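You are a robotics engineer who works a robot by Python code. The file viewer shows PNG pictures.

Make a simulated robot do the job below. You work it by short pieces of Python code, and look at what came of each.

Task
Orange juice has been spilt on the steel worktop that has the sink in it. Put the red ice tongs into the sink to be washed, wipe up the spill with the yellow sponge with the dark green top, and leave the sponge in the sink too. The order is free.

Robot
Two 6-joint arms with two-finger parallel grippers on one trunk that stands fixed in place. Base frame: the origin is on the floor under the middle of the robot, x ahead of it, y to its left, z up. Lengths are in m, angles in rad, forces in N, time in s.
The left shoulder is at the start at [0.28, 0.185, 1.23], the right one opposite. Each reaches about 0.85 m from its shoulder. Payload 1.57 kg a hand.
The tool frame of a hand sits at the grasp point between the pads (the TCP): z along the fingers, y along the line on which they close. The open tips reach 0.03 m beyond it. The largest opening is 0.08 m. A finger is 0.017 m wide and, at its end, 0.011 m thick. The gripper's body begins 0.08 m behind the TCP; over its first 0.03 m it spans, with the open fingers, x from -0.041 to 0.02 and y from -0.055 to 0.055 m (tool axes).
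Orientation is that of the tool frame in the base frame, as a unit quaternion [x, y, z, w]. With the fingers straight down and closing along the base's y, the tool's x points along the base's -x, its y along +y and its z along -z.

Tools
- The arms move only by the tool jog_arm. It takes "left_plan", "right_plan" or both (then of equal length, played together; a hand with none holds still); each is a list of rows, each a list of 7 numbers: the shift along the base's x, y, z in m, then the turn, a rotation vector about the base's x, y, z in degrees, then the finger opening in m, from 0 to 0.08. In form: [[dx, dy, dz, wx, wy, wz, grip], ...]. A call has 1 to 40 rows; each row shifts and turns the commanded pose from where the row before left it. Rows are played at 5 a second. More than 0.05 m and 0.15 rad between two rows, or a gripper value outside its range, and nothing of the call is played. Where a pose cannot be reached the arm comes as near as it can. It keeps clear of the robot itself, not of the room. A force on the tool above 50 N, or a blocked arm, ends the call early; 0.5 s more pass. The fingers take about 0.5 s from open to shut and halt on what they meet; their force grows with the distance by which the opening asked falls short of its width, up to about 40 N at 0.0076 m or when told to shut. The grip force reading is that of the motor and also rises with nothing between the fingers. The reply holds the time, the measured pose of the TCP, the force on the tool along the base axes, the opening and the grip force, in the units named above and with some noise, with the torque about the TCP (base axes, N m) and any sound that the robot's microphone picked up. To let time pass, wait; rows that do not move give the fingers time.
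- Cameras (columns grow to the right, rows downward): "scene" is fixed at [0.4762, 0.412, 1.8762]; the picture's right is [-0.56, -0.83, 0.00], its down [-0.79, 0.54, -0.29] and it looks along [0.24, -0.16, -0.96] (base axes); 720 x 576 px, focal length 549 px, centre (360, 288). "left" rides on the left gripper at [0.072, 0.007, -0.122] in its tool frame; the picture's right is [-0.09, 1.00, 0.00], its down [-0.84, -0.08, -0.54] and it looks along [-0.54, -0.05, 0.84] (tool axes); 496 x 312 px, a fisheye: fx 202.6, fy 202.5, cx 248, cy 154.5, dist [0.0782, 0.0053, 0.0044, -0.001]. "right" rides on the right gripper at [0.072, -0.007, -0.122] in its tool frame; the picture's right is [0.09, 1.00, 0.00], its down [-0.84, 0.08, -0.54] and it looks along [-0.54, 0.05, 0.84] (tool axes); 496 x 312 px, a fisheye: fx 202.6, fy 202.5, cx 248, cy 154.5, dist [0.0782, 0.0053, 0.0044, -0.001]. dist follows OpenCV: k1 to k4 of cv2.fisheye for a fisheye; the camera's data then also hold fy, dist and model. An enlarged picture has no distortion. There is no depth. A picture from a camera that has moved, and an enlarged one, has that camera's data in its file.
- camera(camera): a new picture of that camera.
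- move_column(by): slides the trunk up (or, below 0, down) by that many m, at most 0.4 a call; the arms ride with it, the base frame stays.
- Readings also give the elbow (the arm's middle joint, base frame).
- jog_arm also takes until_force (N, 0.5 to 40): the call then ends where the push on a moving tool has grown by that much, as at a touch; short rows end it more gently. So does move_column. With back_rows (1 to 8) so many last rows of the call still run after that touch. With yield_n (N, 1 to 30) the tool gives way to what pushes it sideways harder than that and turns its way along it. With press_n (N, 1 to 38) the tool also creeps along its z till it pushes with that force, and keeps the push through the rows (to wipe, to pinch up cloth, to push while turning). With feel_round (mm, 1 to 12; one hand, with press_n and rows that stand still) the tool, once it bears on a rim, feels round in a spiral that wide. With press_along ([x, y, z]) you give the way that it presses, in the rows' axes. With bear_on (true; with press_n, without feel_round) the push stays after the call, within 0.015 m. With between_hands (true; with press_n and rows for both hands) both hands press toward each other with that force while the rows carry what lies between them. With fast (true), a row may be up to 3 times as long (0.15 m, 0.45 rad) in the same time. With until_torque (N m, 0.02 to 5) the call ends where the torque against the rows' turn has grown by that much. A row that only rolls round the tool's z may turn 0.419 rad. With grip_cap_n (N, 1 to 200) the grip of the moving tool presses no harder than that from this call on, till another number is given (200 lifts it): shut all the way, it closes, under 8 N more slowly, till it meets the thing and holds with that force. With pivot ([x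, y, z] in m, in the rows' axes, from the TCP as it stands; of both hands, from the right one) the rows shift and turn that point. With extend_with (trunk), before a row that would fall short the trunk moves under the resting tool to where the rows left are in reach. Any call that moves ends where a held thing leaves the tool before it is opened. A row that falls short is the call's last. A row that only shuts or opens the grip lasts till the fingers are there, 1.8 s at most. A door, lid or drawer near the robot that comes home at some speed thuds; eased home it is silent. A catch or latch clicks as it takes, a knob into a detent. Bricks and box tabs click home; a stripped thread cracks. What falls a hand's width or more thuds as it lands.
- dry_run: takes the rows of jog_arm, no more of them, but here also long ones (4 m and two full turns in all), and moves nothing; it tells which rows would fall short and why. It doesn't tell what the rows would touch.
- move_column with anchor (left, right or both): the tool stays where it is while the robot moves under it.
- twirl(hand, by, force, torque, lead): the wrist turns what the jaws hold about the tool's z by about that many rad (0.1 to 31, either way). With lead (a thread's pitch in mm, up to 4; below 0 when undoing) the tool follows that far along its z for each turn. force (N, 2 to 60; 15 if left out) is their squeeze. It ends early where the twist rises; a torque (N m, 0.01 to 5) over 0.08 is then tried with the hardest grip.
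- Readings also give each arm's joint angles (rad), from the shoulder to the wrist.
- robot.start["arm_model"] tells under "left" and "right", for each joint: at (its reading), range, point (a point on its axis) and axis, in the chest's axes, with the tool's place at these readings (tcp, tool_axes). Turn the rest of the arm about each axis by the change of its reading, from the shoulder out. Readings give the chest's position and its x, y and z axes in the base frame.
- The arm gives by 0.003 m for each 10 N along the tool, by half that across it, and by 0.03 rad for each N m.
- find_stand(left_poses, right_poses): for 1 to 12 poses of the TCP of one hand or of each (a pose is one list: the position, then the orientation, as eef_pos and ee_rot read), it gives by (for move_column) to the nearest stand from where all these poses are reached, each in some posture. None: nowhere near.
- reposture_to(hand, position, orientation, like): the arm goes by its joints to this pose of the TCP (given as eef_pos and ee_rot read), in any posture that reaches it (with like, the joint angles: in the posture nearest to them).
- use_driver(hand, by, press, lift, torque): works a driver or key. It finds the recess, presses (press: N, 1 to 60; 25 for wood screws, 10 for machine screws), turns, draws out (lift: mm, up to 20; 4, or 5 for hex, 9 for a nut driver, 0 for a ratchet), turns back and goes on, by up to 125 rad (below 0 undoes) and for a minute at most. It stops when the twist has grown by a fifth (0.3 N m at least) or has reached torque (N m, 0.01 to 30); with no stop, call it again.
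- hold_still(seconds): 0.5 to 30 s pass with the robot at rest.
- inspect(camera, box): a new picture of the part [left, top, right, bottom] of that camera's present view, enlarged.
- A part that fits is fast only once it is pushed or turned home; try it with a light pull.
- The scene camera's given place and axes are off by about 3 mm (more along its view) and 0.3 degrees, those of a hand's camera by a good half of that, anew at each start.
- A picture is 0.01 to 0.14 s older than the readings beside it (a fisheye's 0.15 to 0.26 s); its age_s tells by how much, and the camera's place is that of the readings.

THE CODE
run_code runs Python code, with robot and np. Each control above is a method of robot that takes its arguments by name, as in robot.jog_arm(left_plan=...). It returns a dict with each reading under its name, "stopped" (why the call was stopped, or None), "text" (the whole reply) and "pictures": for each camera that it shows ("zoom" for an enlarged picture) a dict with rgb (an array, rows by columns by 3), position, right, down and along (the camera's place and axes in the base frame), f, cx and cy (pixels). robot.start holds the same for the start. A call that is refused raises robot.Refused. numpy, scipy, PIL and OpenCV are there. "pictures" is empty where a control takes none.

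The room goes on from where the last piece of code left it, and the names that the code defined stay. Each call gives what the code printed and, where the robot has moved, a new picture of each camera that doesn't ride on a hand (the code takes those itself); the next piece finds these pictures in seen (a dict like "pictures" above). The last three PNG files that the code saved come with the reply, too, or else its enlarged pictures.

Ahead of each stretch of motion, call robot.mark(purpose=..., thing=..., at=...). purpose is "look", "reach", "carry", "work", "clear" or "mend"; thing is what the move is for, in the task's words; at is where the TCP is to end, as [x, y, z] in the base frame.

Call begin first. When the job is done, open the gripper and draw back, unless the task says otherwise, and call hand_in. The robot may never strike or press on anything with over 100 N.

Request:
begin()

```text
The code runs in /workdir/runs/start0.
time: 0.0
left_eef_pos: [0.4396, 0.3847, 1.2232]
left_ee_rot: [-0.001, 1.0, 0.0, 0.0]
left_wrist_force: [-0.6, 0.1, 0.6]
left_moment: [-0.03, 0.0, 0.0]
left_width: 0.0799
left_grip_force: 0.0
left_joint angles: [0.902, -0.155, 0.0, 2.239, 0.0, 1.059, -0.902]
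left_elbow: [0.2689, 0.1727, 1.5603]
right_eef_pos: [0.6064, -0.0491, 1.1874]
right_ee_rot: [0.001, 1.0, 0.0, -0.001]
right_wrist_force: [-0.8, 0.0, -0.3]
right_moment: [-0.01, 0.02, 0.01]
right_width: 0.08
right_grip_force: 0.1
right_joint angles: [-0.396, 0.18, 0.0, 1.99, 0.0, 0.972, 0.396]
right_elbow: [0.3661, -0.1519, 1.5471]
trunk travel left (down, up): [-0.825, 0.165]
chest position: [0.2797, -0.0007, 1.2294]
chest axes: [[1.0, -0.0002, -0.0001], [0.0002, 1.0, 0.0], [0.0001, 0.0, 1.0]]
at 0 s; pictures: scene
```

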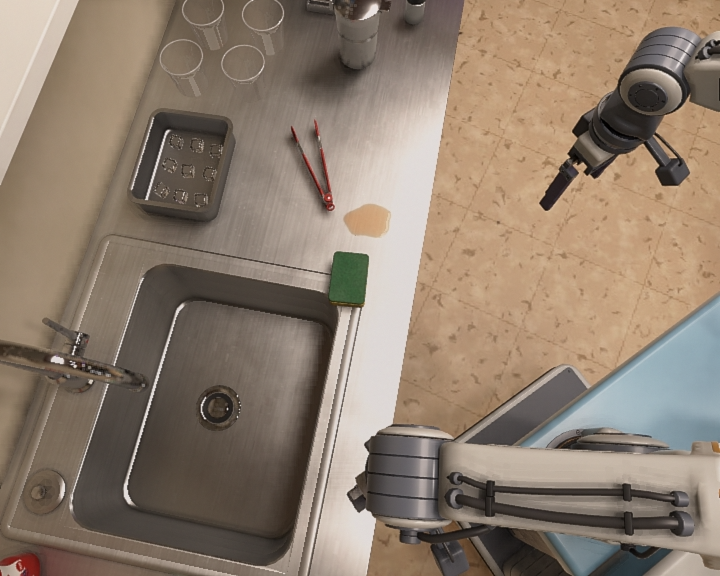

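```python
import numpy as np, cv2
from PIL import Image
print(robot.start.keys())
s=robot.start['pictures']['scene']
print({k:v for k,v in s.items() if k!='rgb'})
print(robot.start['arm_model'])
L=robot.camera(camera='left'); R=robot.camera(camera='right')
for n,r in (('left',L),('right',R)):
    p=r['pictures'][n]; print({k:v for k,v in p.items() if k!='rgb'})
    Image.fromarray(p['rgb']).resize((992,624),Image.LANCZOS).save(n+'.png')
z=robot.inspect(camera='scene',box=[260,100,440,330])
zp=z['pictures']['zoom']; print({k:v for k,v in zp.items() if k!='rgb'}, zp['rgb'].shape)
Image.fromarray(zp['rgb']).save('z.png')
print(z['text'])
```

```text
dict_keys(['stopped', 'text', 'time', 'left_eef_pos', 'left_ee_rot', 'left_wrist_force', 'left_moment', 'left_width', 'left_grip_force', 'left_joint angles', 'left_elbow', 'right_eef_pos', 'right_ee_rot', 'right_wrist_force', 'right_moment', 'right_width', 'right_grip_force', 'right_joint angles', 'right_elbow', 'trunk travel left (down, up)', 'chest position', 'chest axes', 'pictures', 'arm_model'])
{'position': array([0.4762, 0.412 , 1.8762]), 'right': array([-0.559 , -0.8291,  0.    ]), 'down': array([-0.7939,  0.5353, -0.2883]), 'along': array([ 0.239 , -0.1612, -0.9575]), 'f': 549.4, 'cx': 360.0, 'cy': 288.0, 'age_s': 0.049}
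{'left': {'at': [0.90146, -0.15603, 0.0, 2.23891, -0.00017, 1.05872, -0.90164], 'range': [[-1.95477, 1.95477], [-0.31416, 2.70526], [0.0, 0.0], [0.03491, 2.56563], [-2.86234, 2.86234], [-2.00713, 2.00713], [-3.00197, 3.00197]], 'point': [[-0.0001, 0.185, -0.0999], [-0.0001, 0.185, 0.0001], [-0.0096, 0.1729, 0.0975], [-0.01, 0.1724, 0.3302], [0.0512, 0.2498, 0.3155], [0.1584, 0.3853, 0.2184], [0.1584, 0.3853, 0.1484]], 'axis': [[-0.0001, 0.0, 1.0], [-0.7843, 0.6204, 0.0], [0.0, 0.0, 0.0], [-0.7843, 0.6204, 0.0], [-0.5409, -0.6837, 0.49], [-0.7842, 0.6205, 0.0001], [0.0001, -0.0001, 1.0]], 'slides': [False, False, False, False, False, False, False], 'tcp': [0.1584, 0.3853, -0.0066], 'tool_axes': [[-1.0, 0.0002, 0.0001], [0.0002, 1.0, 0.0001], [-0.0001, 0.0001, -1.0]]}, 'right': {'at': [-0.39602, 0.17959, 0.0, 1.9902, -0.00017, 0.9718, 0.39619], 'range': [[-1.95477, 1.95477], [-0.31416, 2.70526], [0.0, 0.0], [0.03491, 2.56563], [-2.86234, 2.86234], [-2.00713, 2.00713], [-3.00197, 3.00197]], 'point': [[-0.0001, -0.185, -0.0999], [-0.0001, -0.185, 0.0001], [0.0162, -0.1782, 0.0971], [0.0863, -0.1489, 0.3171], [0.1758, -0.1115, 0.2938], [0.3268, -0.0483, 0.1821], [0.3268, -0.0483, 0.1121]], 'axis': [[0.0001, 0.0, -1.0], [-0.3858, 0.9226, 0.0], [0.0, 0.0, 0.0], [-0.3858, 0.9226, 0.0], [0.762, 0.3187, -0.5637], [-0.3859, 0.9225, -0.0001], [0.0002, 0.0, -1.0]], 'slides': [False, False, False, False, False, False, False], 'tcp': [0.3268, -0.0483, -0.0429], 'tool_axes': [[-1.0, 0.0001, -0.0002], [0.0001, 1.0, 0.0], [0.0002, 0.0, -1.0]]}}
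{'position': array([0.3675, 0.3905, 1.3445]), 'right': array([9.410e-02, 9.956e-01, 4.000e-04]), 'down': array([ 0.8362, -0.0793,  0.5427]), 'along': array([ 0.5404, -0.0508, -0.8399]), 'f': 202.6, 'cx': 248.0, 'cy': 154.5, 'fy': 202.5, 'dist': array([ 0.0782,  0.0053,  0.0044, -0.001 ]), 'model': 'fisheye', 'age_s': 0.191}
{'position': array([ 0.5355, -0.0545,  1.3092]), 'right': array([-0.0923,  0.9958,  0.0011]), 'down': array([0.8368, 0.077 , 0.542 ]), 'along': array([ 0.5397,  0.051 , -0.8403]), 'f': 202.6, 'cx': 248.0, 'cy': 154.5, 'fy': 202.5, 'dist': array([ 0.0782,  0.0053,  0.0044, -0.001 ]), 'model': 'fisheye', 'age_s': 0.24}
{'position': array([0.4762, 0.412 , 1.8762]), 'right': array([-0.559 , -0.8291,  0.    ]), 'down': array([-0.7939,  0.5353, -0.2883]), 'along': array([ 0.239 , -0.1612, -0.9575]), 'f': 1375.9, 'cx': 385.0, 'cy': 470.8, 'age_s': 0.049} (576, 720, 3)
2.50 times; it has an f, cx and cy of its own
at 0 s; pictures: left.png, right.png, z.png
```

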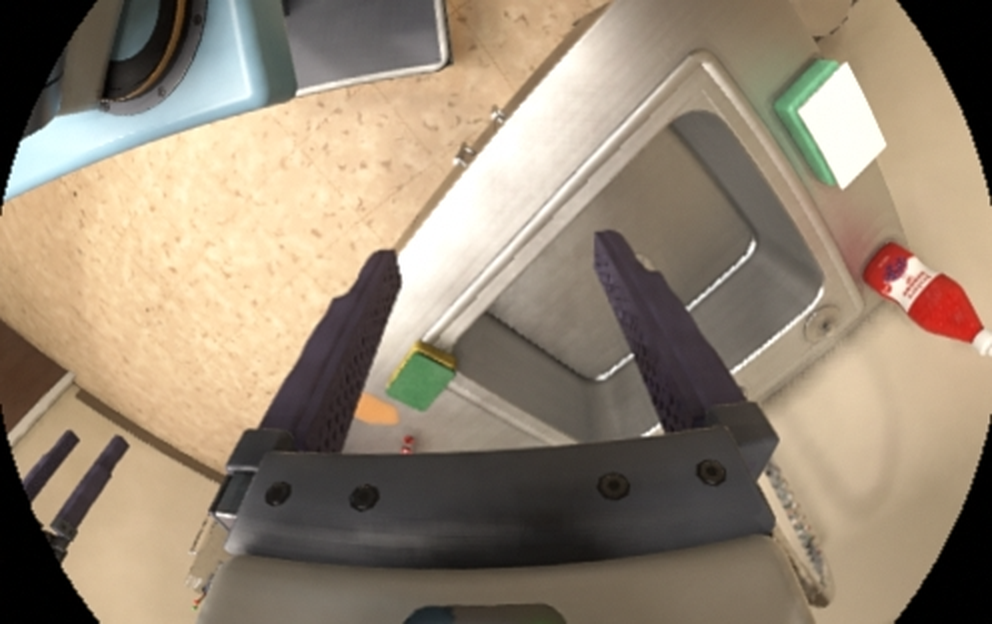

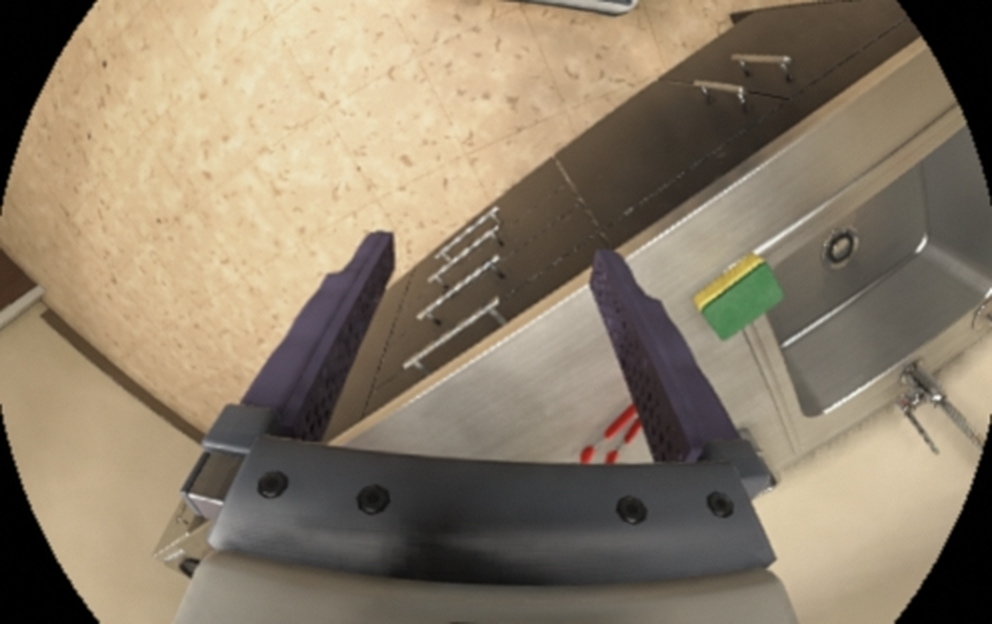

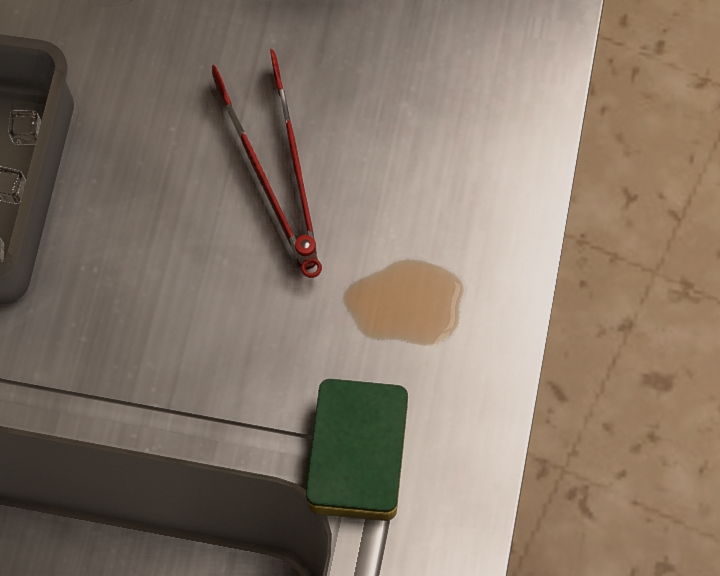

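```python
def ray(p,u,v):
    x=(u-p['cx'])/p['f']; y=(v-p['cy'])/p.get('fy',p['f'])
    if p.get('model')=='fisheye':
        x,y=cv2.fisheye.undistortPoints(np.array([[[x,y]]],float),np.eye(3),np.array(p['dist'],float))[0,0]
    d=np.array(p['along'])+x*np.array(p['right'])+y*np.array(p['down'])
    return np.array(p['position'],float), d/np.linalg.norm(d)
def onz(p,u,v,z):
    o,d=ray(p,u,v); return o+d*(z-o[2])/d[2]
def tri(obs):
    A=np.zeros((3,3));b=np.zeros(3);rs=[ray(*o) for o in obs]
    for o,d in rs:
        M=np.eye(3)-np.outer(d,d);A+=M;b+=M@o
    X=np.linalg.solve(A,b)
    return X,[round(float(np.linalg.norm(np.cross(X-o,d))),4) for o,d in rs]
def proj(p,X):
    d=np.array(X)-p['position']; c=np.array([d@p['right'],d@p['down'],d@p['along']])
    x,y=c[:2]/c[2]
    if p.get('model')=='fisheye':
        x,y=cv2.fisheye.distortPoints(np.array([[[x,y]]],float),np.eye(3),np.array(p['dist'],float))[0,0]
    return np.array([p['cx']+p['f']*x,p['cy']+p.get('fy',p['f'])*y])
def zoom(cam,box,name):
    p=robot.inspect(camera=cam,box=box)['pictures']['zoom']
    Image.fromarray(p['rgb']).save(name+'.png'); print(name,p['rgb'].shape,{k:v for k,v in p.items() if k!='rgb'}); return p
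np.set_printoptions(precision=4,suppress=True)
zs=zoom('scene',[290,225,410,321],'zs')
zl=zoom('left',[165,160,245,235],'zl')
zr=zoom('right',[330,110,410,185],'zr')
```

```text
zs (576, 720, 3) {'position': array([0.4762, 0.412 , 1.8762]), 'right': array([-0.559 , -0.8291,  0.    ]), 'down': array([-0.7939,  0.5353, -0.2883]), 'along': array([ 0.239 , -0.1612, -0.9575]), 'f': 3296.3, 'cx': 420.0, 'cy': 378.0, 'age_s': 0.049}
zl (496, 496, 3) {'position': array([0.3675, 0.3905, 1.3445]), 'right': array([0.0941, 0.9956, 0.0004]), 'down': array([ 0.8362, -0.0793,  0.5427]), 'along': array([ 0.5404, -0.0508, -0.8399]), 'f': 1148.7, 'cx': 513.0, 'cy': -16.7, 'age_s': 0.191}
zr (496, 496, 3) {'position': array([ 0.5355, -0.0545,  1.3092]), 'right': array([-0.0923,  0.9958,  0.0011]), 'down': array([0.8368, 0.077 , 0.542 ]), 'along': array([ 0.5397,  0.051 , -0.8403]), 'f': 904.7, 'cx': -382.5, 'cy': 286.4, 'age_s': 0.24}
at 0 s; pictures: zs.png, zl.png, zr.png
```

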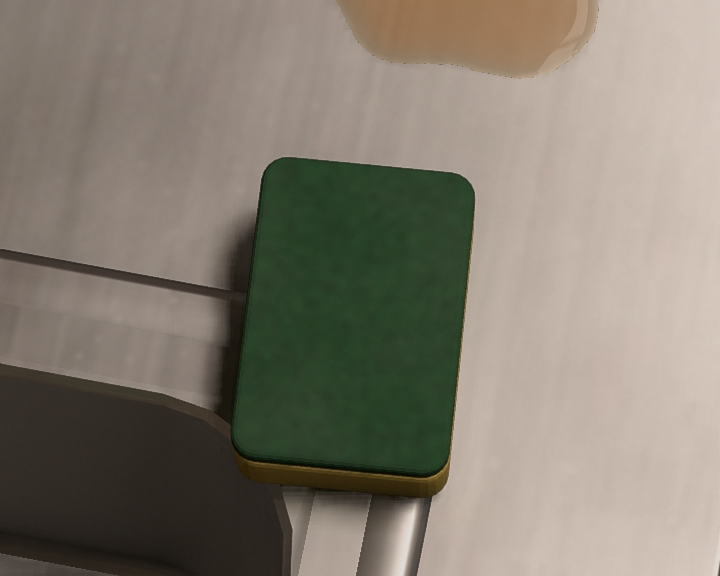

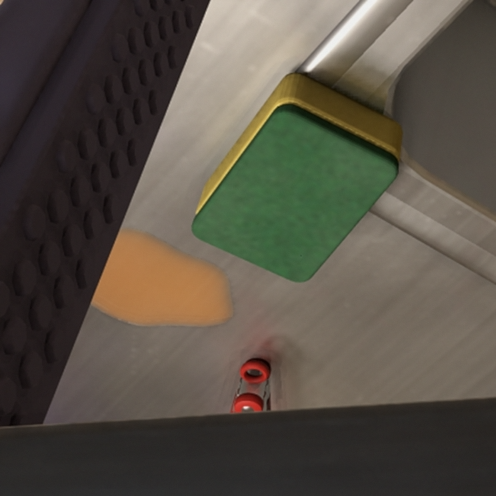

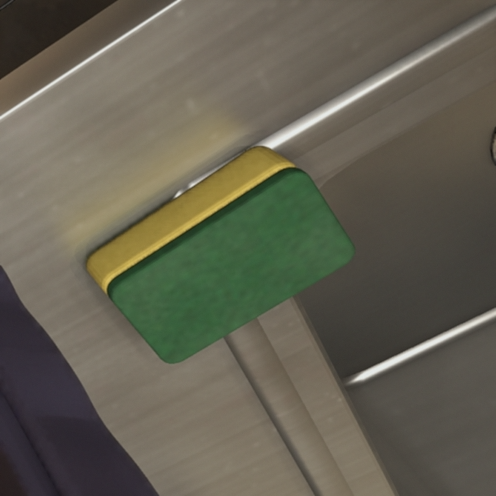

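```python
C={}
for n,a,b,c in [('TL',(264,154),(305,286),(168,369)),('TR',(477,174),(187,230),(107,287)),('BR',(447,476),(283,104),(299,167)),('BL',(229,455),(403,163),(360,255))]:
    X,e=tri([(zs,*a),(zl,*b),(zr,*c)]);C[n]=X;print(n,X,e)
print(np.linalg.norm(C['TL']-C['TR']),np.linalg.norm(C['TR']-C['BR']),np.linalg.norm(C['BR']-C['BL']),np.linalg.norm(C['BL']-C['TL']))
zt=zoom('scene',[255,110,385,220],'zt')
zr2=zoom('right',[275,185,345,245],'zr2')
zk=zoom('scene',[0,220,440,576],'zk')
```

```text
TL [0.7925 0.2507 0.9464] [0.0043, 0.0041, 0.0004]
TR [0.7497 0.2016 0.9456] [0.0044, 0.004, 0.0016]
BR [0.679  0.2619 0.9449] [0.0034, 0.0034, 0.0004]
BL [0.719  0.311  0.9459] [0.0041, 0.0046, 0.0007]
0.06514740718484523 0.09299397516635197 0.06325295034372161 0.0950362084174994
zt (576, 720, 3) {'position': array([0.4762, 0.412 , 1.8762]), 'right': array([-0.559 , -0.8291,  0.    ]), 'down': array([-0.7939,  0.5353, -0.2883]), 'along': array([ 0.239 , -0.1612, -0.9575]), 'f': 2876.8, 'cx': 569.5, 'cy': 932.1, 'age_s': 0.049}
zr2 (496, 496, 3) {'position': array([ 0.5355, -0.0545,  1.3092]), 'right': array([-0.0923,  0.9958,  0.0011]), 'down': array([0.8368, 0.077 , 0.542 ]), 'along': array([ 0.5397,  0.051 , -0.8403]), 'f': 1230.9, 'cx': -166.2, 'cy': -154.8, 'age_s': 0.24}
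zk (576, 720, 3) {'position': array([0.4762, 0.412 , 1.8762]), 'right': array([-0.559 , -0.8291,  0.    ]), 'down': array([-0.7939,  0.5353, -0.2883]), 'along': array([ 0.239 , -0.1612, -0.9575]), 'f': 888.9, 'cx': 582.5, 'cy': 110.0, 'age_s': 0.049}
at 0 s; pictures: zt.png, zr2.png, zk.png
```

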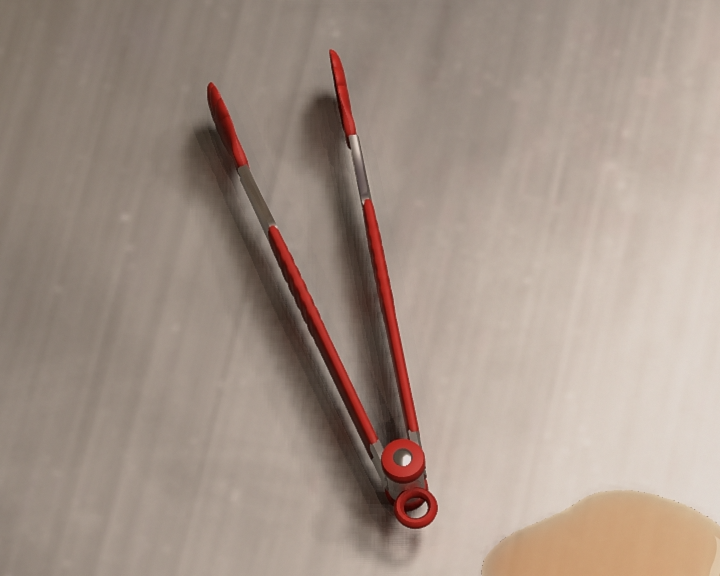

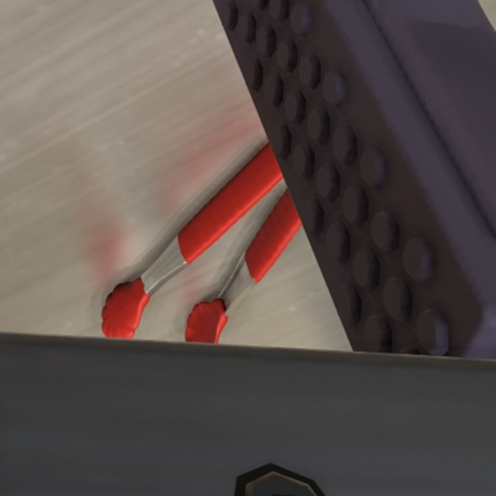

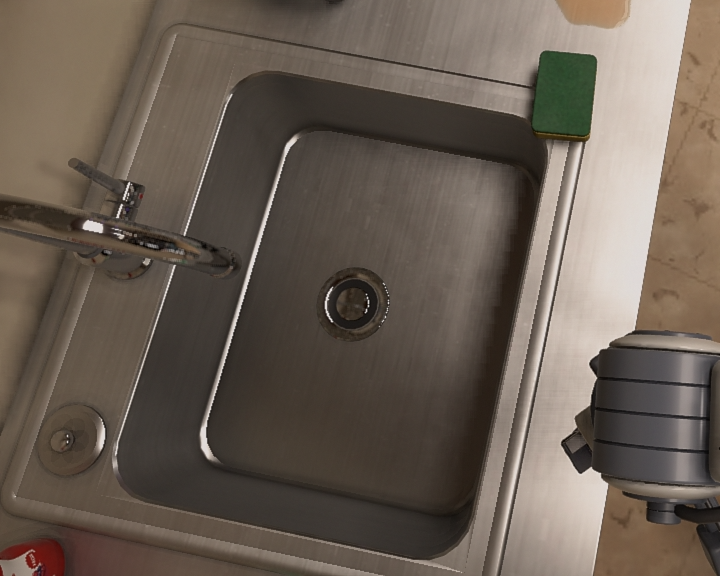

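```python
print('ring',tri([(zt,416,507),(zl,255,371)]))
print('rivet',tri([(zt,403,458),(zl,246,408)]))
print('tip R',tri([(zt,333,56),(zr2,110,334)]))
print('tipbase R',tri([(zt,353,135),(zr2,147,293)]))
print('handle end R',tri([(zt,368,200),(zr2,186,263)]))
print('handle end L',tri([(zt,273,227),(zr2,256,282)]))
zr3=zoom('right',[390,85,496,235],'zr3')
zl3=zoom('left',[280,15,440,215],'zl3')
zr4=zoom('right',[280,10,480,150],'zr4')
```

```text
ring (array([0.8745, 0.2048, 0.9297]), [0.0045, 0.0045])
rivet (array([0.8868, 0.2006, 0.9442]), [0.0052, 0.0052])
tip R (array([1.0516, 0.1318, 0.9287]), [0.0017, 0.0017])
tipbase R (array([1.0197, 0.1434, 0.9277]), [0.0021, 0.0021])
handle end R (array([0.9916, 0.1546, 0.9315]), [0.0024, 0.0024])
handle end L (array([1.0011, 0.1903, 0.9323]), [0.0022, 0.0022])
zr3 (496, 496, 3) {'position': array([ 0.5355, -0.0545,  1.3092]), 'right': array([-0.0923,  0.9958,  0.0011]), 'down': array([0.8368, 0.077 , 0.542 ]), 'along': array([ 0.5397,  0.051 , -0.8403]), 'f': 115.7, 'cx': 247.8, 'cy': 247.8, 'age_s': 0.24}
zl3 (496, 496, 3) {'position': array([0.3675, 0.3905, 1.3445]), 'right': array([0.0941, 0.9956, 0.0004]), 'down': array([ 0.8362, -0.0793,  0.5427]), 'along': array([ 0.5404, -0.0508, -0.8399]), 'f': 339.4, 'cx': -27.2, 'cy': 360.0, 'age_s': 0.191}
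zr4 (496, 496, 3) {'position': array([ 0.5355, -0.0545,  1.3092]), 'right': array([-0.0923,  0.9958,  0.0011]), 'down': array([0.8368, 0.077 , 0.542 ]), 'along': array([ 0.5397,  0.051 , -0.8403]), 'f': 233.7, 'cx': -5.4, 'cy': 501.1, 'age_s': 0.24}
at 0 s; pictures: zr3.png, zl3.png, zr4.png
```

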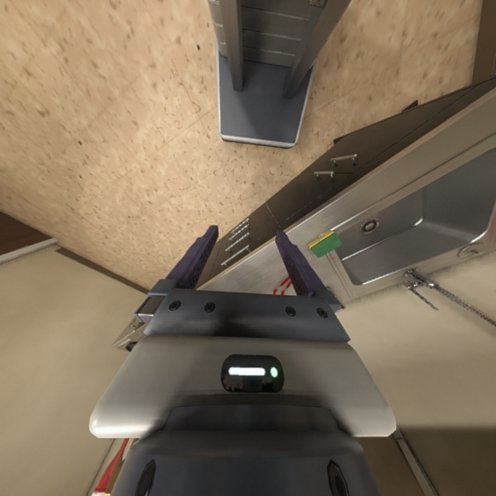

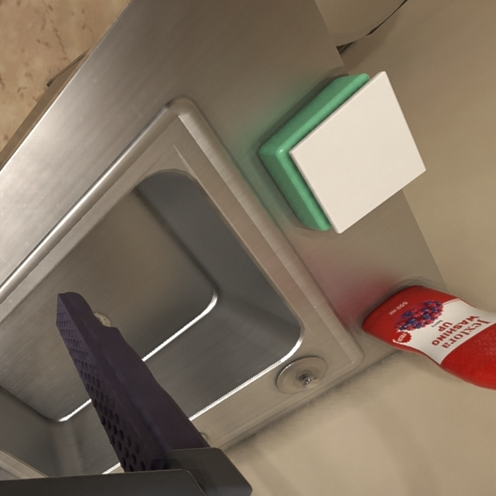

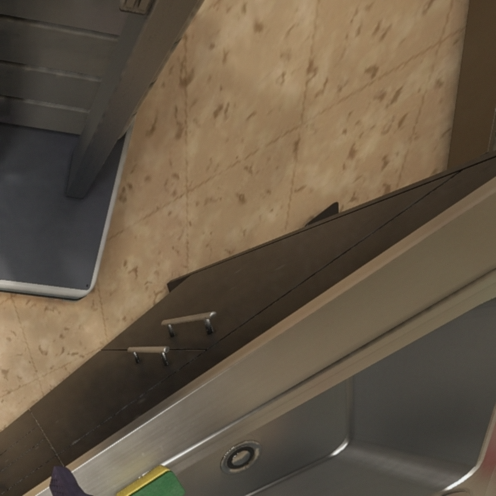

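```python
print('drain',tri([(zk,353,303),(zr4,240,457)]))
print('plug',tri([(zk,62,440),(zl3,308,379)]))
Lp=L['pictures']['left'];Rp=R['pictures']['right']
print('tap base', tri([(zk,132,190),(zr3,409,289)]))
print('spill left tip',tri([(zp,345,297),(zl,232,316)]))
for z in (0.91,):
    print('edge',onz(s,463,0,z),onz(s,395,420,z),onz(s,371,570,z))
    for n,uv in dict(FL=(243,68),FR=(548,120),NR=(462,562),NL=(105,488)).items(): print(n,onz(zk,*uv,z+0.005))
    print('spill',[onz(zp,*uv,z) for uv in [(345,297),(410,260),(463,285),(440,345),(370,337)]])
    print('cab edge from right',onz(zr,0,118,z),onz(zr,178,1,z),onz(zr4,494,179,z))
    print('cab edge from left',onz(zl3,130,0,z),onz(zl3,0,181,z))
# rectified top view
def topview(p,z,x0,x1,y0,y1,res):
    xs=np.arange(x1,x0,-res);ys=np.arange(y1,y0,-res)
    Y,X=np.meshgrid(ys,xs)
    d=np.stack([X,Y,np.full_like(X,z)],-1)-p['position']
    a=d@p['along'];x=d@p['right']/a;y=d@p['down']/a
    if p.get('model')=='fisheye':
        r=np.hypot(x,y)+1e-9;th=np.arctan2(r*a,a) if False else np.arctan(r);k=p['dist'];td=th*(1+k[0]*th**2+k[1]*th**4+k[2]*th**6+k[3]*th**8);x=x*td/r;y=y*td/r
    u=p['cx']+p['f']*x;v=p['cy']+p.get('fy',p['f'])*y
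    im=cv2.remap(p['rgb'],(u-0.5).astype('f4'),(v-0.5).astype('f4'),cv2.INTER_CUBIC)
    im=np.ascontiguousarray(im)
    for gx in np.arange(np.ceil(x0*10)/10,x1,0.1):
        r=int((x1-gx)/res);cv2.line(im,(0,r),(im.shape[1],r),(0,255,255),1);cv2.putText(im,'x%.1f'%gx,(2,r-2),0,0.4,(0,255,255))
    for gy in np.arange(np.ceil(y0*10)/10,y1,0.1):
        c=int((y1-gy)/res);cv2.line(im,(c,0),(c,im.shape[0]),(0,255,255),1);cv2.putText(im,'y%.1f'%gy,(c+2,12),0,0.4,(0,255,255))
    return im
Image.fromarray(topview(s,0.912,0.2,1.4,-0.15,1.05,0.00125)).save('top.png')
```

```text
drain (array([0.7096, 0.6005, 0.7395]), [0.0016, 0.0016])
plug (array([0.7222, 0.8794, 0.9203]), [0.003, 0.003])
tap base (array([0.8917, 0.6911, 0.9799]), [0.0043, 0.0043])
spill left tip (array([0.8462, 0.1947, 0.915 ]), [0.0038, 0.0038])
edge [ 1.1357 -0.3036  0.91  ] [0.4881 0.3316 0.91  ] [0.3191 0.4967 0.91  ]
FL [0.9752 0.5446 0.915 ]
FR [0.7281 0.2889 0.915 ]
NR [0.3988 0.6065 0.915 ]
NL [0.6557 0.8675 0.915 ]
spill [array([0.8491, 0.1973, 0.91  ]), array([0.847 , 0.1388, 0.91  ]), array([0.807, 0.117, 0.91 ]), array([0.7763, 0.1596, 0.91  ]), array([0.8112, 0.1997, 0.91  ])]
cab edge from right [0.6819 0.1397 0.91  ] [0.6218 0.1997 0.91  ] [0.3313 0.4676 0.91  ]
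cab edge from left [0.2745 0.5423 0.91  ] [0.4088 0.4178 0.91  ]
at 0 s; pictures: top.png
```

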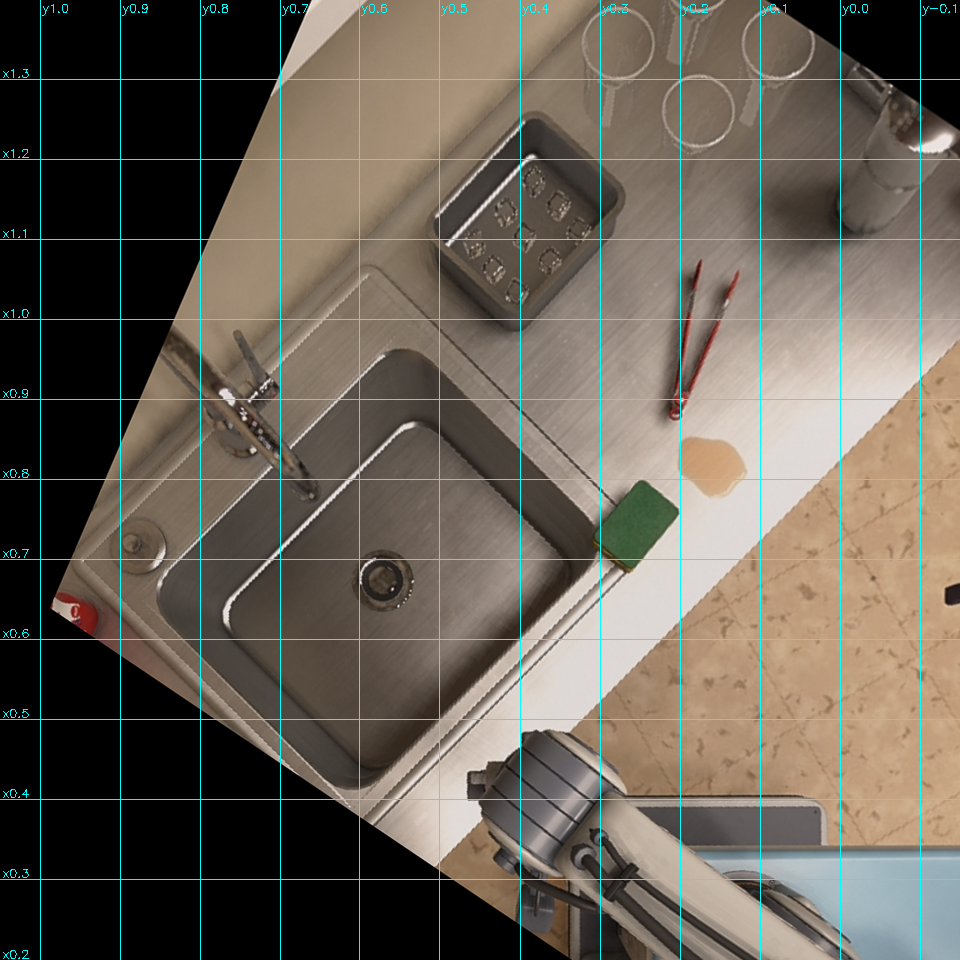

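```python
zs5=zoom('scene',[0,300,170,420],'zs5')
l2=robot.camera(camera='left')['pictures']['left']
Image.fromarray(l2['rgb'][200:312,340:470]).resize((910,784),Image.BICUBIC).save('lc.png')
r2=robot.camera(camera='right')['pictures']['right']
Image.fromarray(r2['rgb'][140:280,400:496]).resize((96*6,140*6),Image.BICUBIC).save('rc.png')
from scipy.spatial.transform import Rotation as Rot
st=robot.start
Rl=Rot.from_quat(st['left_ee_rot']).as_matrix()
for sy in (-1,1):
    print(proj(l2,np.array(st['left_eef_pos'])+Rl@np.array([0,0.04*sy,0.03]))*2, proj(l2,np.array(st['left_eef_pos'])+Rl@np.array([0.0085,0.04*sy,0.03]))*2)
for z in (1.0,1.05,1.1,1.15,1.2,1.25,1.3):
    X=onz(s,141,382,z); print(z,X,proj(l2,X),proj(r2,X),proj(zr3,X))
```

```text
zs5 (576, 720, 3) {'position': array([0.4762, 0.412 , 1.8762]), 'right': array([-0.559 , -0.8291,  0.    ]), 'down': array([-0.7939,  0.5353, -0.2883]), 'along': array([ 0.239 , -0.1612, -0.9575]), 'f': 2326.8, 'cx': 1524.7, 'cy': -16.9, 'age_s': 0.049}
[403.9839 266.1186] [399.8258 247.8894]
[594.4932 249.5955] [594.8701 230.5703]
1.0 [0.7599 0.639  1.    ] [355.7365 200.515 ] [471.3606 179.0376] [433.89   268.2533]
1.05 [0.7437 0.6261 1.05  ] [360.3226 211.1194] [484.2568 185.4063] [456.5108 275.1163]
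1.1 [0.7275 0.6131 1.1   ] [365.6703 223.8938] [498.6971 192.7343] [486.5518 284.2305]
1.15 [0.7113 0.6002 1.15  ] [371.935  239.4722] [514.8778 201.199 ] [528.3802 296.9209]
1.2 [0.6951 0.5872 1.2   ] [379.2871 258.7018] [532.9962 211.0064] [590.6268 315.8061]
1.25 [0.679  0.5743 1.25  ] [387.8855 282.6965] [553.2301 222.3898] [693.0694 346.8865]
1.3 [0.6628 0.5613 1.3   ] [397.8156 312.8636] [575.703  235.6013] [893.209  407.6074]
at 0 s; pictures: zs5.png, lc.png, rc.png
```

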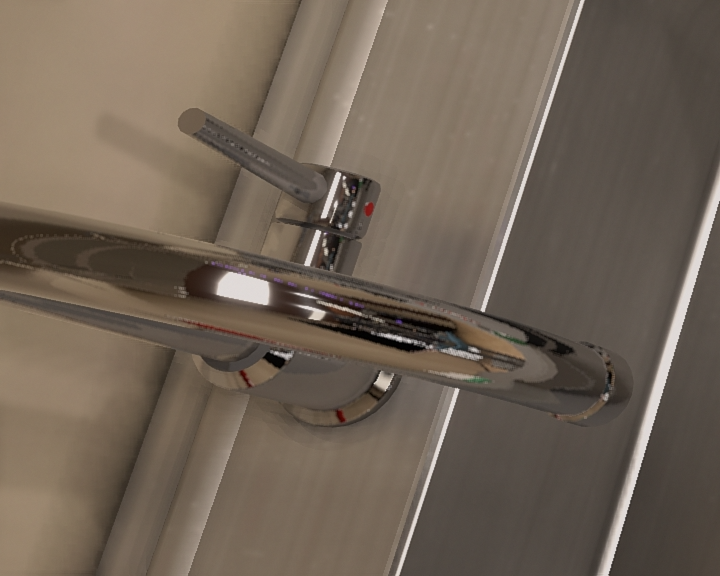

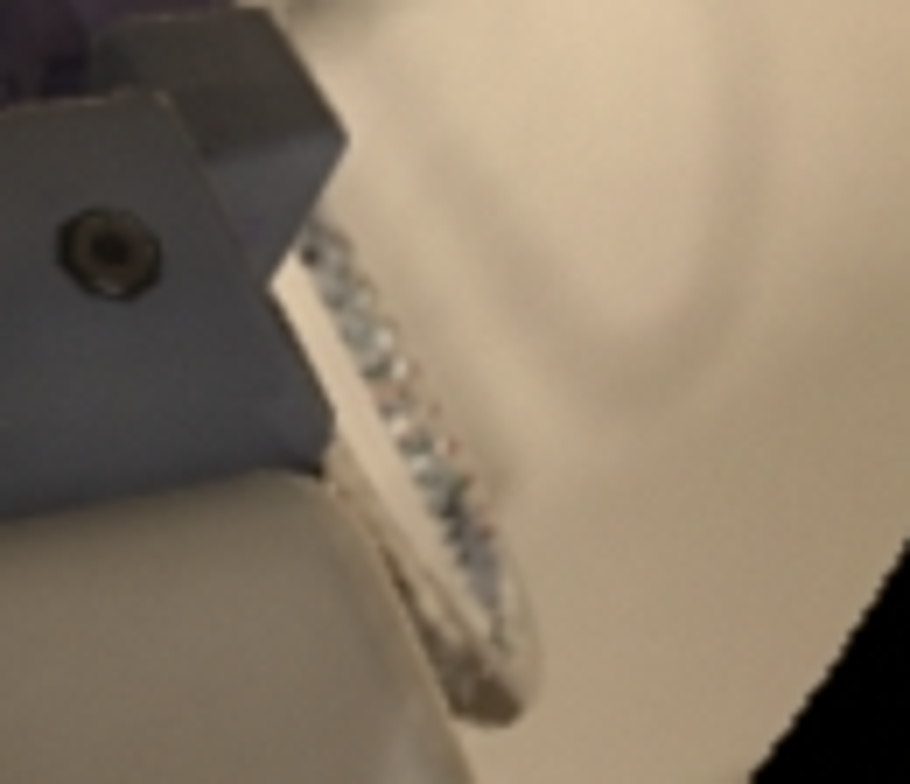

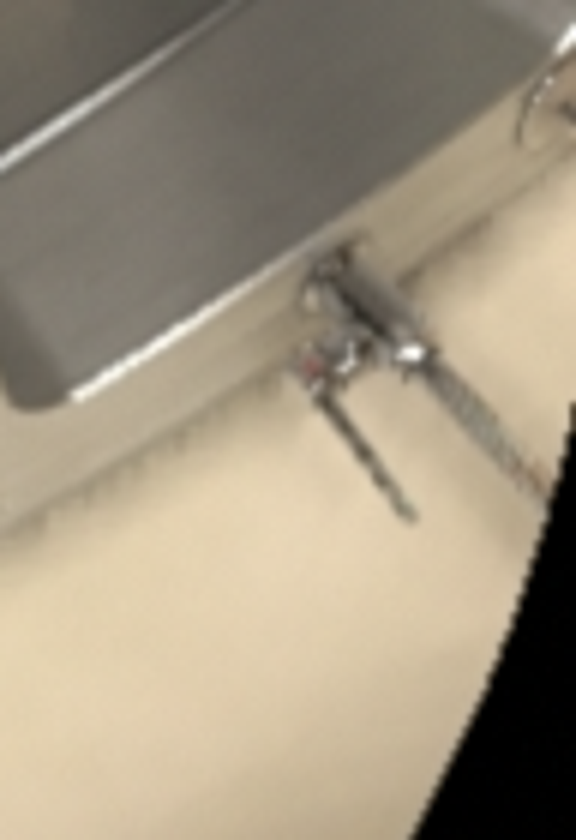

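```python
from scipy.spatial.transform import Slerp
R0=np.diag([-1.,1,-1])
def ori(yaw,lean=0):
    return Rot.from_euler('z',yaw,degrees=True)*Rot.from_euler('y',-lean,degrees=True)*Rot.from_matrix(R0)
E1=np.array([0.714,-0.700,0]);E2=np.array([0.700,0.714,0])
def E(a,b,z): return a*E1+b*E2+np.array([0,0,z])
cur={'p':np.array(st['left_eef_pos']),'R':Rot.from_quat(st['left_ee_rot']),'g':0.08}
def upd(r):
    cur['p']=np.array(r['left_eef_pos']);cur['R']=Rot.from_quat(r['left_ee_rot']);cur['r']=r
    print('stopped',r['stopped'],'| t',r['time'],'pos',r['left_eef_pos'],'F',r['left_wrist_force'],'M',r['left_moment'],'w',r['left_width'],'gf',r['left_grip_force'])
def rows_from(poses,p0=None,Rr=None):
    p=cur['p'] if p0 is None else p0;Rr=cur['R'] if Rr is None else Rr;out=[]
    for q,Q,g in poses:
        out.append([*map(float,np.array(q)-p),*map(float,(Q*Rr.inv()).as_rotvec(degrees=True)),float(g)]);p=np.array(q);Rr=Q
    return out
print(ori(-15,20).as_matrix())
for lean in (8,12,16,20,25):
    d=robot.dry_run(left_plan=rows_from([([0.92,0.19,1.02],ori(-15,lean),0.06),([0.945,0.185,0.945],ori(-15,lean),0.06)]))
    print(lean,d['text'])
d=robot.dry_run(left_plan=rows_from([(E(0.2,0.89,1.0),ori(45,18),0.06),(E(0.2,0.89,0.9),ori(45,18),0.06),(E(0.2,0.89,0.775),ori(45,18),0.06)]));print(d['text'])
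d=robot.dry_run(left_plan=rows_from([([0.735,0.256,1.03],ori(-40,0),0.06),([0.735,0.256,0.955],ori(-40,0),0.06),([0.82,0.16,0.955],ori(-40,0),0.06),([0.87,0.16,0.955],ori(-40,0),0.06)]));print(d['text'])
```

```text
[[-0.9077  0.2588  0.3304]
 [ 0.2432  0.9659 -0.0885]
 [-0.342   0.     -0.9397]]
8 left hand would fall short: row 2 (row 2: the arm is stretched; short by 0.03 m and 0.0 rad; no clear posture reaches the last pose from here; it does with the tool turned by [0.262, -0.454, 0.052] rad about the base axes; with extend_with the robot looks for a place from which the rows are in reach)
12 every row is in reach
16 every row is in reach
20 every row is in reach
25 every row is in reach
every row is in reach
every row is in reach
at 0 s; pictures: scene
```

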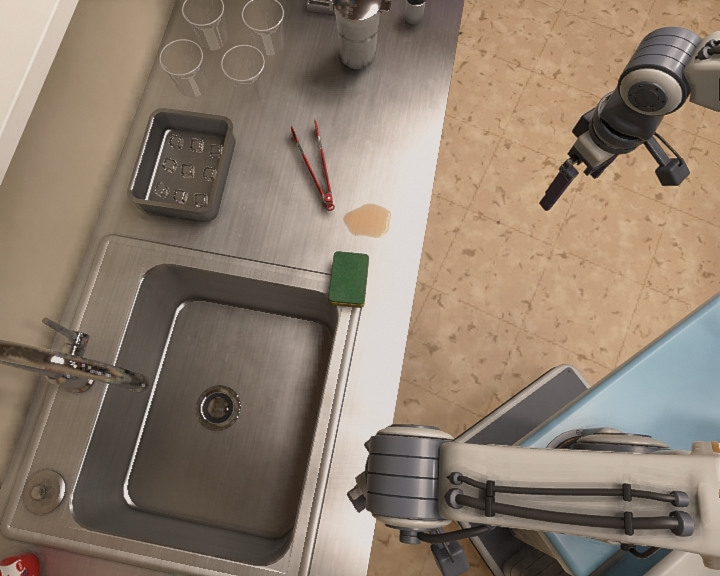

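```python
from scipy.interpolate import PchipInterpolator
def path(wps,vmax=0.04,wmax=0.12,ramp=3,p0=None,R0_=None,g0=None):
    """wps: list of (pos,Rot,grip). smooth path, eased ends"""
    P=[cur['p'] if p0 is None else p0]+[np.array(w[0],float) for w in wps]
    Q=[cur['R'] if R0_ is None else R0_]+[w[1] for w in wps]
    G=[cur['g'] if g0 is None else g0]+[w[2] for w in wps]
    sd=[0]
    for i in range(1,len(P)):
        sd.append(sd[-1]+max(np.linalg.norm(P[i]-P[i-1])/vmax,(Q[i]*Q[i-1].inv()).magnitude()/wmax,1e-3))
    sd=np.array(sd)
    rv=np.array([(q*Q[0].inv()).as_rotvec() for q in Q])
    fp=PchipInterpolator(sd,np.array(P));fr=PchipInterpolator(sd,rv);fg=PchipInterpolator(sd,G)
    ss=np.linspace(0,sd[-1],600)
    ds=np.maximum(np.linalg.norm(np.diff(fp(ss),axis=0),axis=1)/vmax,np.linalg.norm(np.diff(fr(ss),axis=0),axis=1)/wmax)+1e-9
    cs=np.r_[0,np.cumsum(ds)];T=cs[-1]
    n=2
    while True:
        w=np.array([min(1,(i+0.7)/ramp,(n-i-0.3)/ramp) for i in range(n)])
        if w.sum()>=T:break
        n+=1
    u=np.interp(np.cumsum(w)/w.sum()*T,cs,ss)
    return [(fp(x),Rot.from_rotvec(fr(x))*Q[0],float(np.clip(fg(x),0,0.08))) for x in u]
def go(wps,vmax=0.04,wmax=0.12,ramp=3,**kw):
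    ps=path(wps,vmax,wmax,ramp);rows=rows_from(ps)
    r=robot.jog_arm(left_plan=rows,**kw);cur['g']=wps[-1][2];upd(r);print(len(rows),'rows');return r
def hand(name='hl',sc=2):
    p=robot.camera(camera='left')['pictures']['left']
    Image.fromarray(p['rgb']).resize((496*sc,312*sc),Image.LANCZOS).save(name+'.png');return p
Qt=ori(-15,18);zt_=Qt.as_matrix()[:,2]
grasp=np.array([0.936,0.187,0.946]);pre=grasp-0.07*zt_
robot.mark(purpose='reach',thing='red ice tongs',at=pre.tolist())
r=go([(pre,Qt,0.06)],vmax=0.045)
h1=hand()
z1=zoom('left',[188,70,308,200],'z1')
```

```text
stopped None | t 3.8 pos [0.9127, 0.194, 1.0112] F [0.8, -0.2, -0.6] M [0.0, 0.01, 0.01] w 0.0603 gf 0.1
15 rows
z1 (496, 496, 3) {'position': array([0.8126, 0.2268, 1.1057]), 'right': array([0.3446, 0.9382, 0.0322]), 'down': array([ 0.5869, -0.2421,  0.7726]), 'along': array([ 0.7326, -0.2473, -0.6341]), 'f': 729.1, 'cx': 247.8, 'cy': 326.0, 'age_s': 0.181}
at 4 s; pictures: scene, hl.png, z1.png
```

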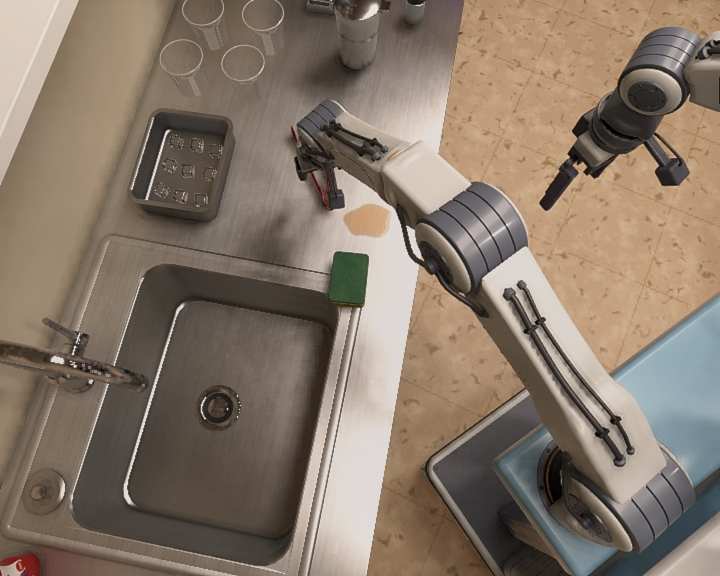

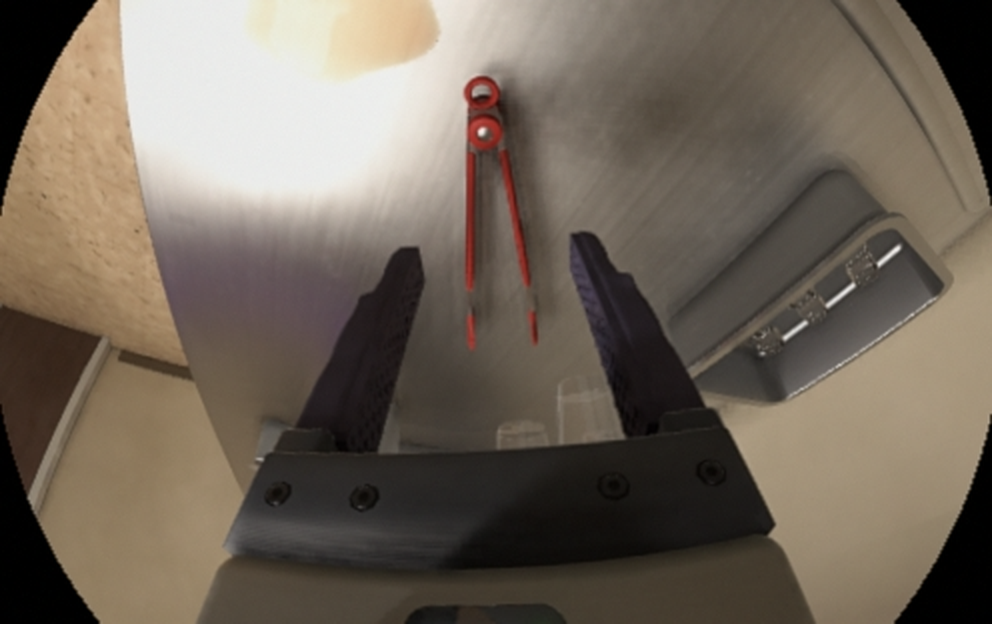

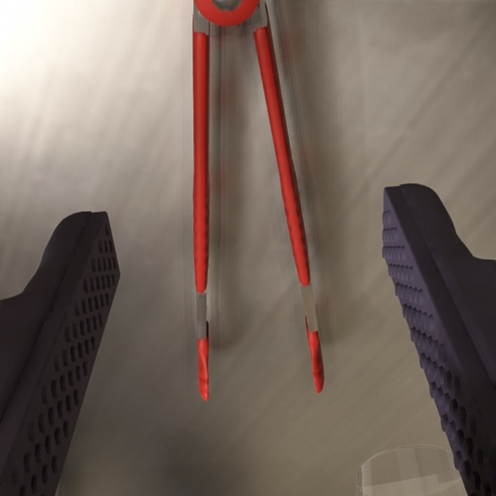

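```python
z2=zoom('left',[110,0,280,90],'z2')
print('ring',tri([(zt,416,507),(h1,241,46)]),tri([(zl,255,371),(h1,241,46)]))
print('rivet',tri([(zt,403,458),(h1,242,66)]))
print('hend R',tri([(zt,368,200),(z1,201,291)]),tri([(zr2,186,263),(z1,201,291)]))
print('hend L',tri([(zt,273,227),(z1,305,285)]),tri([(zr2,256,282),(z1,305,285)]))
print('tip R',tri([(zt,332,50),(z1,205,400)]))
print('tip L',tri([(zt,210,83),(z1,320,392)]))
print('hstart R',tri([(zt,412,432),(z1,201,33)]))
print('hstart L',tri([(zt,374,443),(z1,261,29)]))
print('spill tip',tri([(zp,345,297),(h1,219.5,17)]),tri([(zl,232,316),(h1,219.5,17)]))
Rm=cur['R'].as_matrix()
for sy in (-1,1):
  for sx in (-1,1): print(proj(z1,cur['p']+Rm@np.array([0.006*sx,0.03*sy,0.03])))
print(cur['r']['text'])
```

```text
z2 (496, 496, 3) {'position': array([0.8126, 0.2268, 1.1057]), 'right': array([0.3446, 0.9382, 0.0322]), 'down': array([ 0.5869, -0.2421,  0.7726]), 'along': array([ 0.7326, -0.2473, -0.6341]), 'f': 443.9, 'cx': 412.9, 'cy': 552.2, 'age_s': 0.181}
ring (array([0.8881, 0.2006, 0.8959]), [0.0022, 0.0022]) (array([0.8737, 0.2021, 0.9302]), [0.0017, 0.0017])
rivet (array([0.9359, 0.1817, 0.8358]), [0.0001, 0.0001])
hend R (array([0.9867, 0.1544, 0.9346]), [0.0028, 0.0028]) (array([0.9872, 0.1513, 0.9355]), [0.0015, 0.0015])
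hend L (array([1.0002, 0.1884, 0.9308]), [0.003, 0.003]) (array([0.9962, 0.1864, 0.937 ]), [0.0013, 0.0013])
tip R (array([1.0459, 0.1315, 0.9378]), [0.0033, 0.0033])
tip L (array([1.063 , 0.176 , 0.9339]), [0.0031, 0.0031])
hstart R (array([0.9215, 0.1812, 0.8868]), [0.003, 0.003])
hstart L (array([0.9255, 0.1978, 0.8886]), [0.0017, 0.0017])
spill tip (array([0.8479, 0.1958, 0.9123]), [0.0019, 0.0019]) (array([0.8466, 0.1924, 0.9142]), [0.0019, 0.0019])
[125.4873 261.4507]
[115.8427 214.4455]
[382.0852 240.0297]
[382.508  191.3501]
time: 3.8
left_eef_pos: [0.9127, 0.194, 1.0112]
left_ee_rot: [0.131, 0.979, -0.02, 0.155]
left_wrist_force: [0.8, -0.2, -0.6]
left_moment: [0.0, 0.01, 0.01]
left_width: 0.0603
left_grip_force: 0.1
left_joint angles: [0.045, 1.063, 0.0, 1.1, 0.145, 0.686, -0.408]
left_elbow: [0.5833, 0.198, 1.3573]
right_eef_pos: [0.6065, -0.0491, 1.1872]
right_ee_rot: [0.001, 1.0, 0.0, -0.001]
right_wrist_force: [0.0, 0.2, -0.4]
right_moment: [-0.01, -0.03, -0.02]
right_width: 0.08
right_grip_force: 0.1
right_joint angles: [-0.396, 0.18, 0.0, 1.99, 0.0, 0.972, 0.396]
right_elbow: [0.3661, -0.1519, 1.5471]
left joints allow a turn about the tool's z of: [2.618, -3.316]
trunk travel left (down, up): [-0.825, 0.165]
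chest position: [0.2797, -0.0007, 1.2294]
chest axes: [[1.0, 0.0, -0.0001], [0.0, 1.0, 0.0], [0.0001, 0.0, 1.0]]
at 4 s; pictures: z2.png
```

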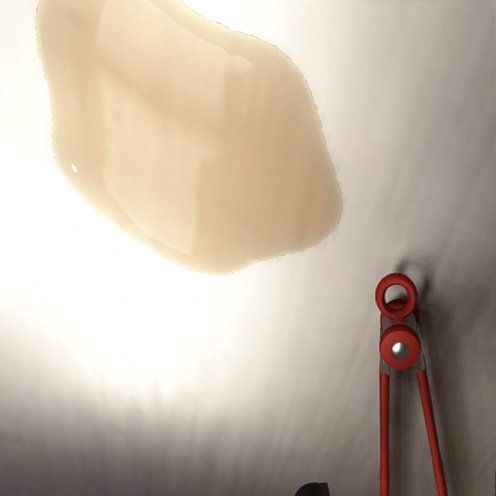

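```python
a=[onz(z1,*uv,0.933) for uv in [(201,33),(261,29),(201,291),(305,285)]]
print(a);m0=(a[0]+a[1])/2;m1=(a[2]+a[3])/2;dd=(m1-m0)/np.linalg.norm(m1-m0)
print(m0,m1,np.degrees(np.arctan2(dd[1],dd[0])),np.linalg.norm(a[0]-a[1]),np.linalg.norm(a[2]-a[3]))
print(onz(z2,396,295,0.931),onz(z1,205,400,0.93),onz(z1,320,392,0.93))
# finger tip check
for uv in [(118,275),(106,211),(382,250),(386,187)]:
    o,d=ray(z1,*uv);o=Rm.T@(o-cur['p']);d=Rm.T@d;print(o+d*(0.03-o[2])/d[2])
sp=[onz(z2,*uv,0.914) for uv in [(38,10),(55,160),(130,240),(220,274),(320,243),(343,205),(300,70),(190,5)]]
print(np.array([[p@E1,p@E2] for p in sp]))
```

```text
[array([0.8992, 0.1884, 0.933 ]), array([0.9036, 0.2028, 0.933 ]), array([0.9876, 0.1509, 0.933 ]), array([0.9985, 0.1858, 0.933 ])]
[0.9014 0.1956 0.933 ] [0.9931 0.1684 0.933 ] -16.562966708412603 0.015036199135456915 0.03660211854105851
[0.8738 0.2038 0.931 ] [1.0558 0.1238 0.93  ] [1.0694 0.1716 0.93  ]
[-0.0094 -0.0324  0.03  ]
[ 0.007 -0.032  0.03 ]
[-0.0086  0.03    0.03  ]
[0.007  0.0308 0.03  ]
[[0.4602 0.6443]
 [0.4939 0.6439]
 [0.5085 0.6649]
 [0.5071 0.6954]
 [0.482  0.7275]
 [0.4678 0.7318]
 [0.4423 0.7108]
 [0.4426 0.6812]]
at 4 s; pictures: none, as the robot has not moved
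```

```python
Qt=ori(-16.5,18);zt_=Qt.as_matrix()[:,2]
c=m0+0.046*dd;c[2]=0.926
grasp=c-0.022*zt_;print(grasp)
robot.mark(purpose='reach',thing='red ice tongs',at=grasp.tolist())
r=go([(grasp,Qt,0.05)],vmax=0.022,ramp=2.5)
if r['stopped'] is None and abs(r['left_wrist_force'][2])<5:
    r=robot.jog_arm(left_plan=[[0,0,0,0,0,0,0.0]],grip_cap_n=18);cur['g']=0.0;upd(r)
h2=hand();z3=zoom('left',[178,60,318,200],'z3')
```

```text
[0.939  0.1844 0.9469]
stopped None | t 5.6 pos [0.94, 0.1839, 0.949] F [-0.5, -0.1, -0.1] M [0.0, -0.04, 0.04] w 0.0506 gf 0.0
6 rows
stopped None | t 8.3 pos [0.9396, 0.1849, 0.9478] F [0.4, -0.1, 0.9] M [0.0, 0.0, 0.08] w 0.0137 gf 11.1
z3 (496, 496, 3) {'position': array([0.8406, 0.2212, 1.0433]), 'right': array([0.3654, 0.9304, 0.0276]), 'down': array([ 0.5802, -0.2509,  0.7749]), 'along': array([ 0.7279, -0.2671, -0.6314]), 'f': 655.8, 'cx': 247.8, 'cy': 338.2, 'age_s': 0.188}
at 8 s; pictures: scene, hl.png, z3.png
```

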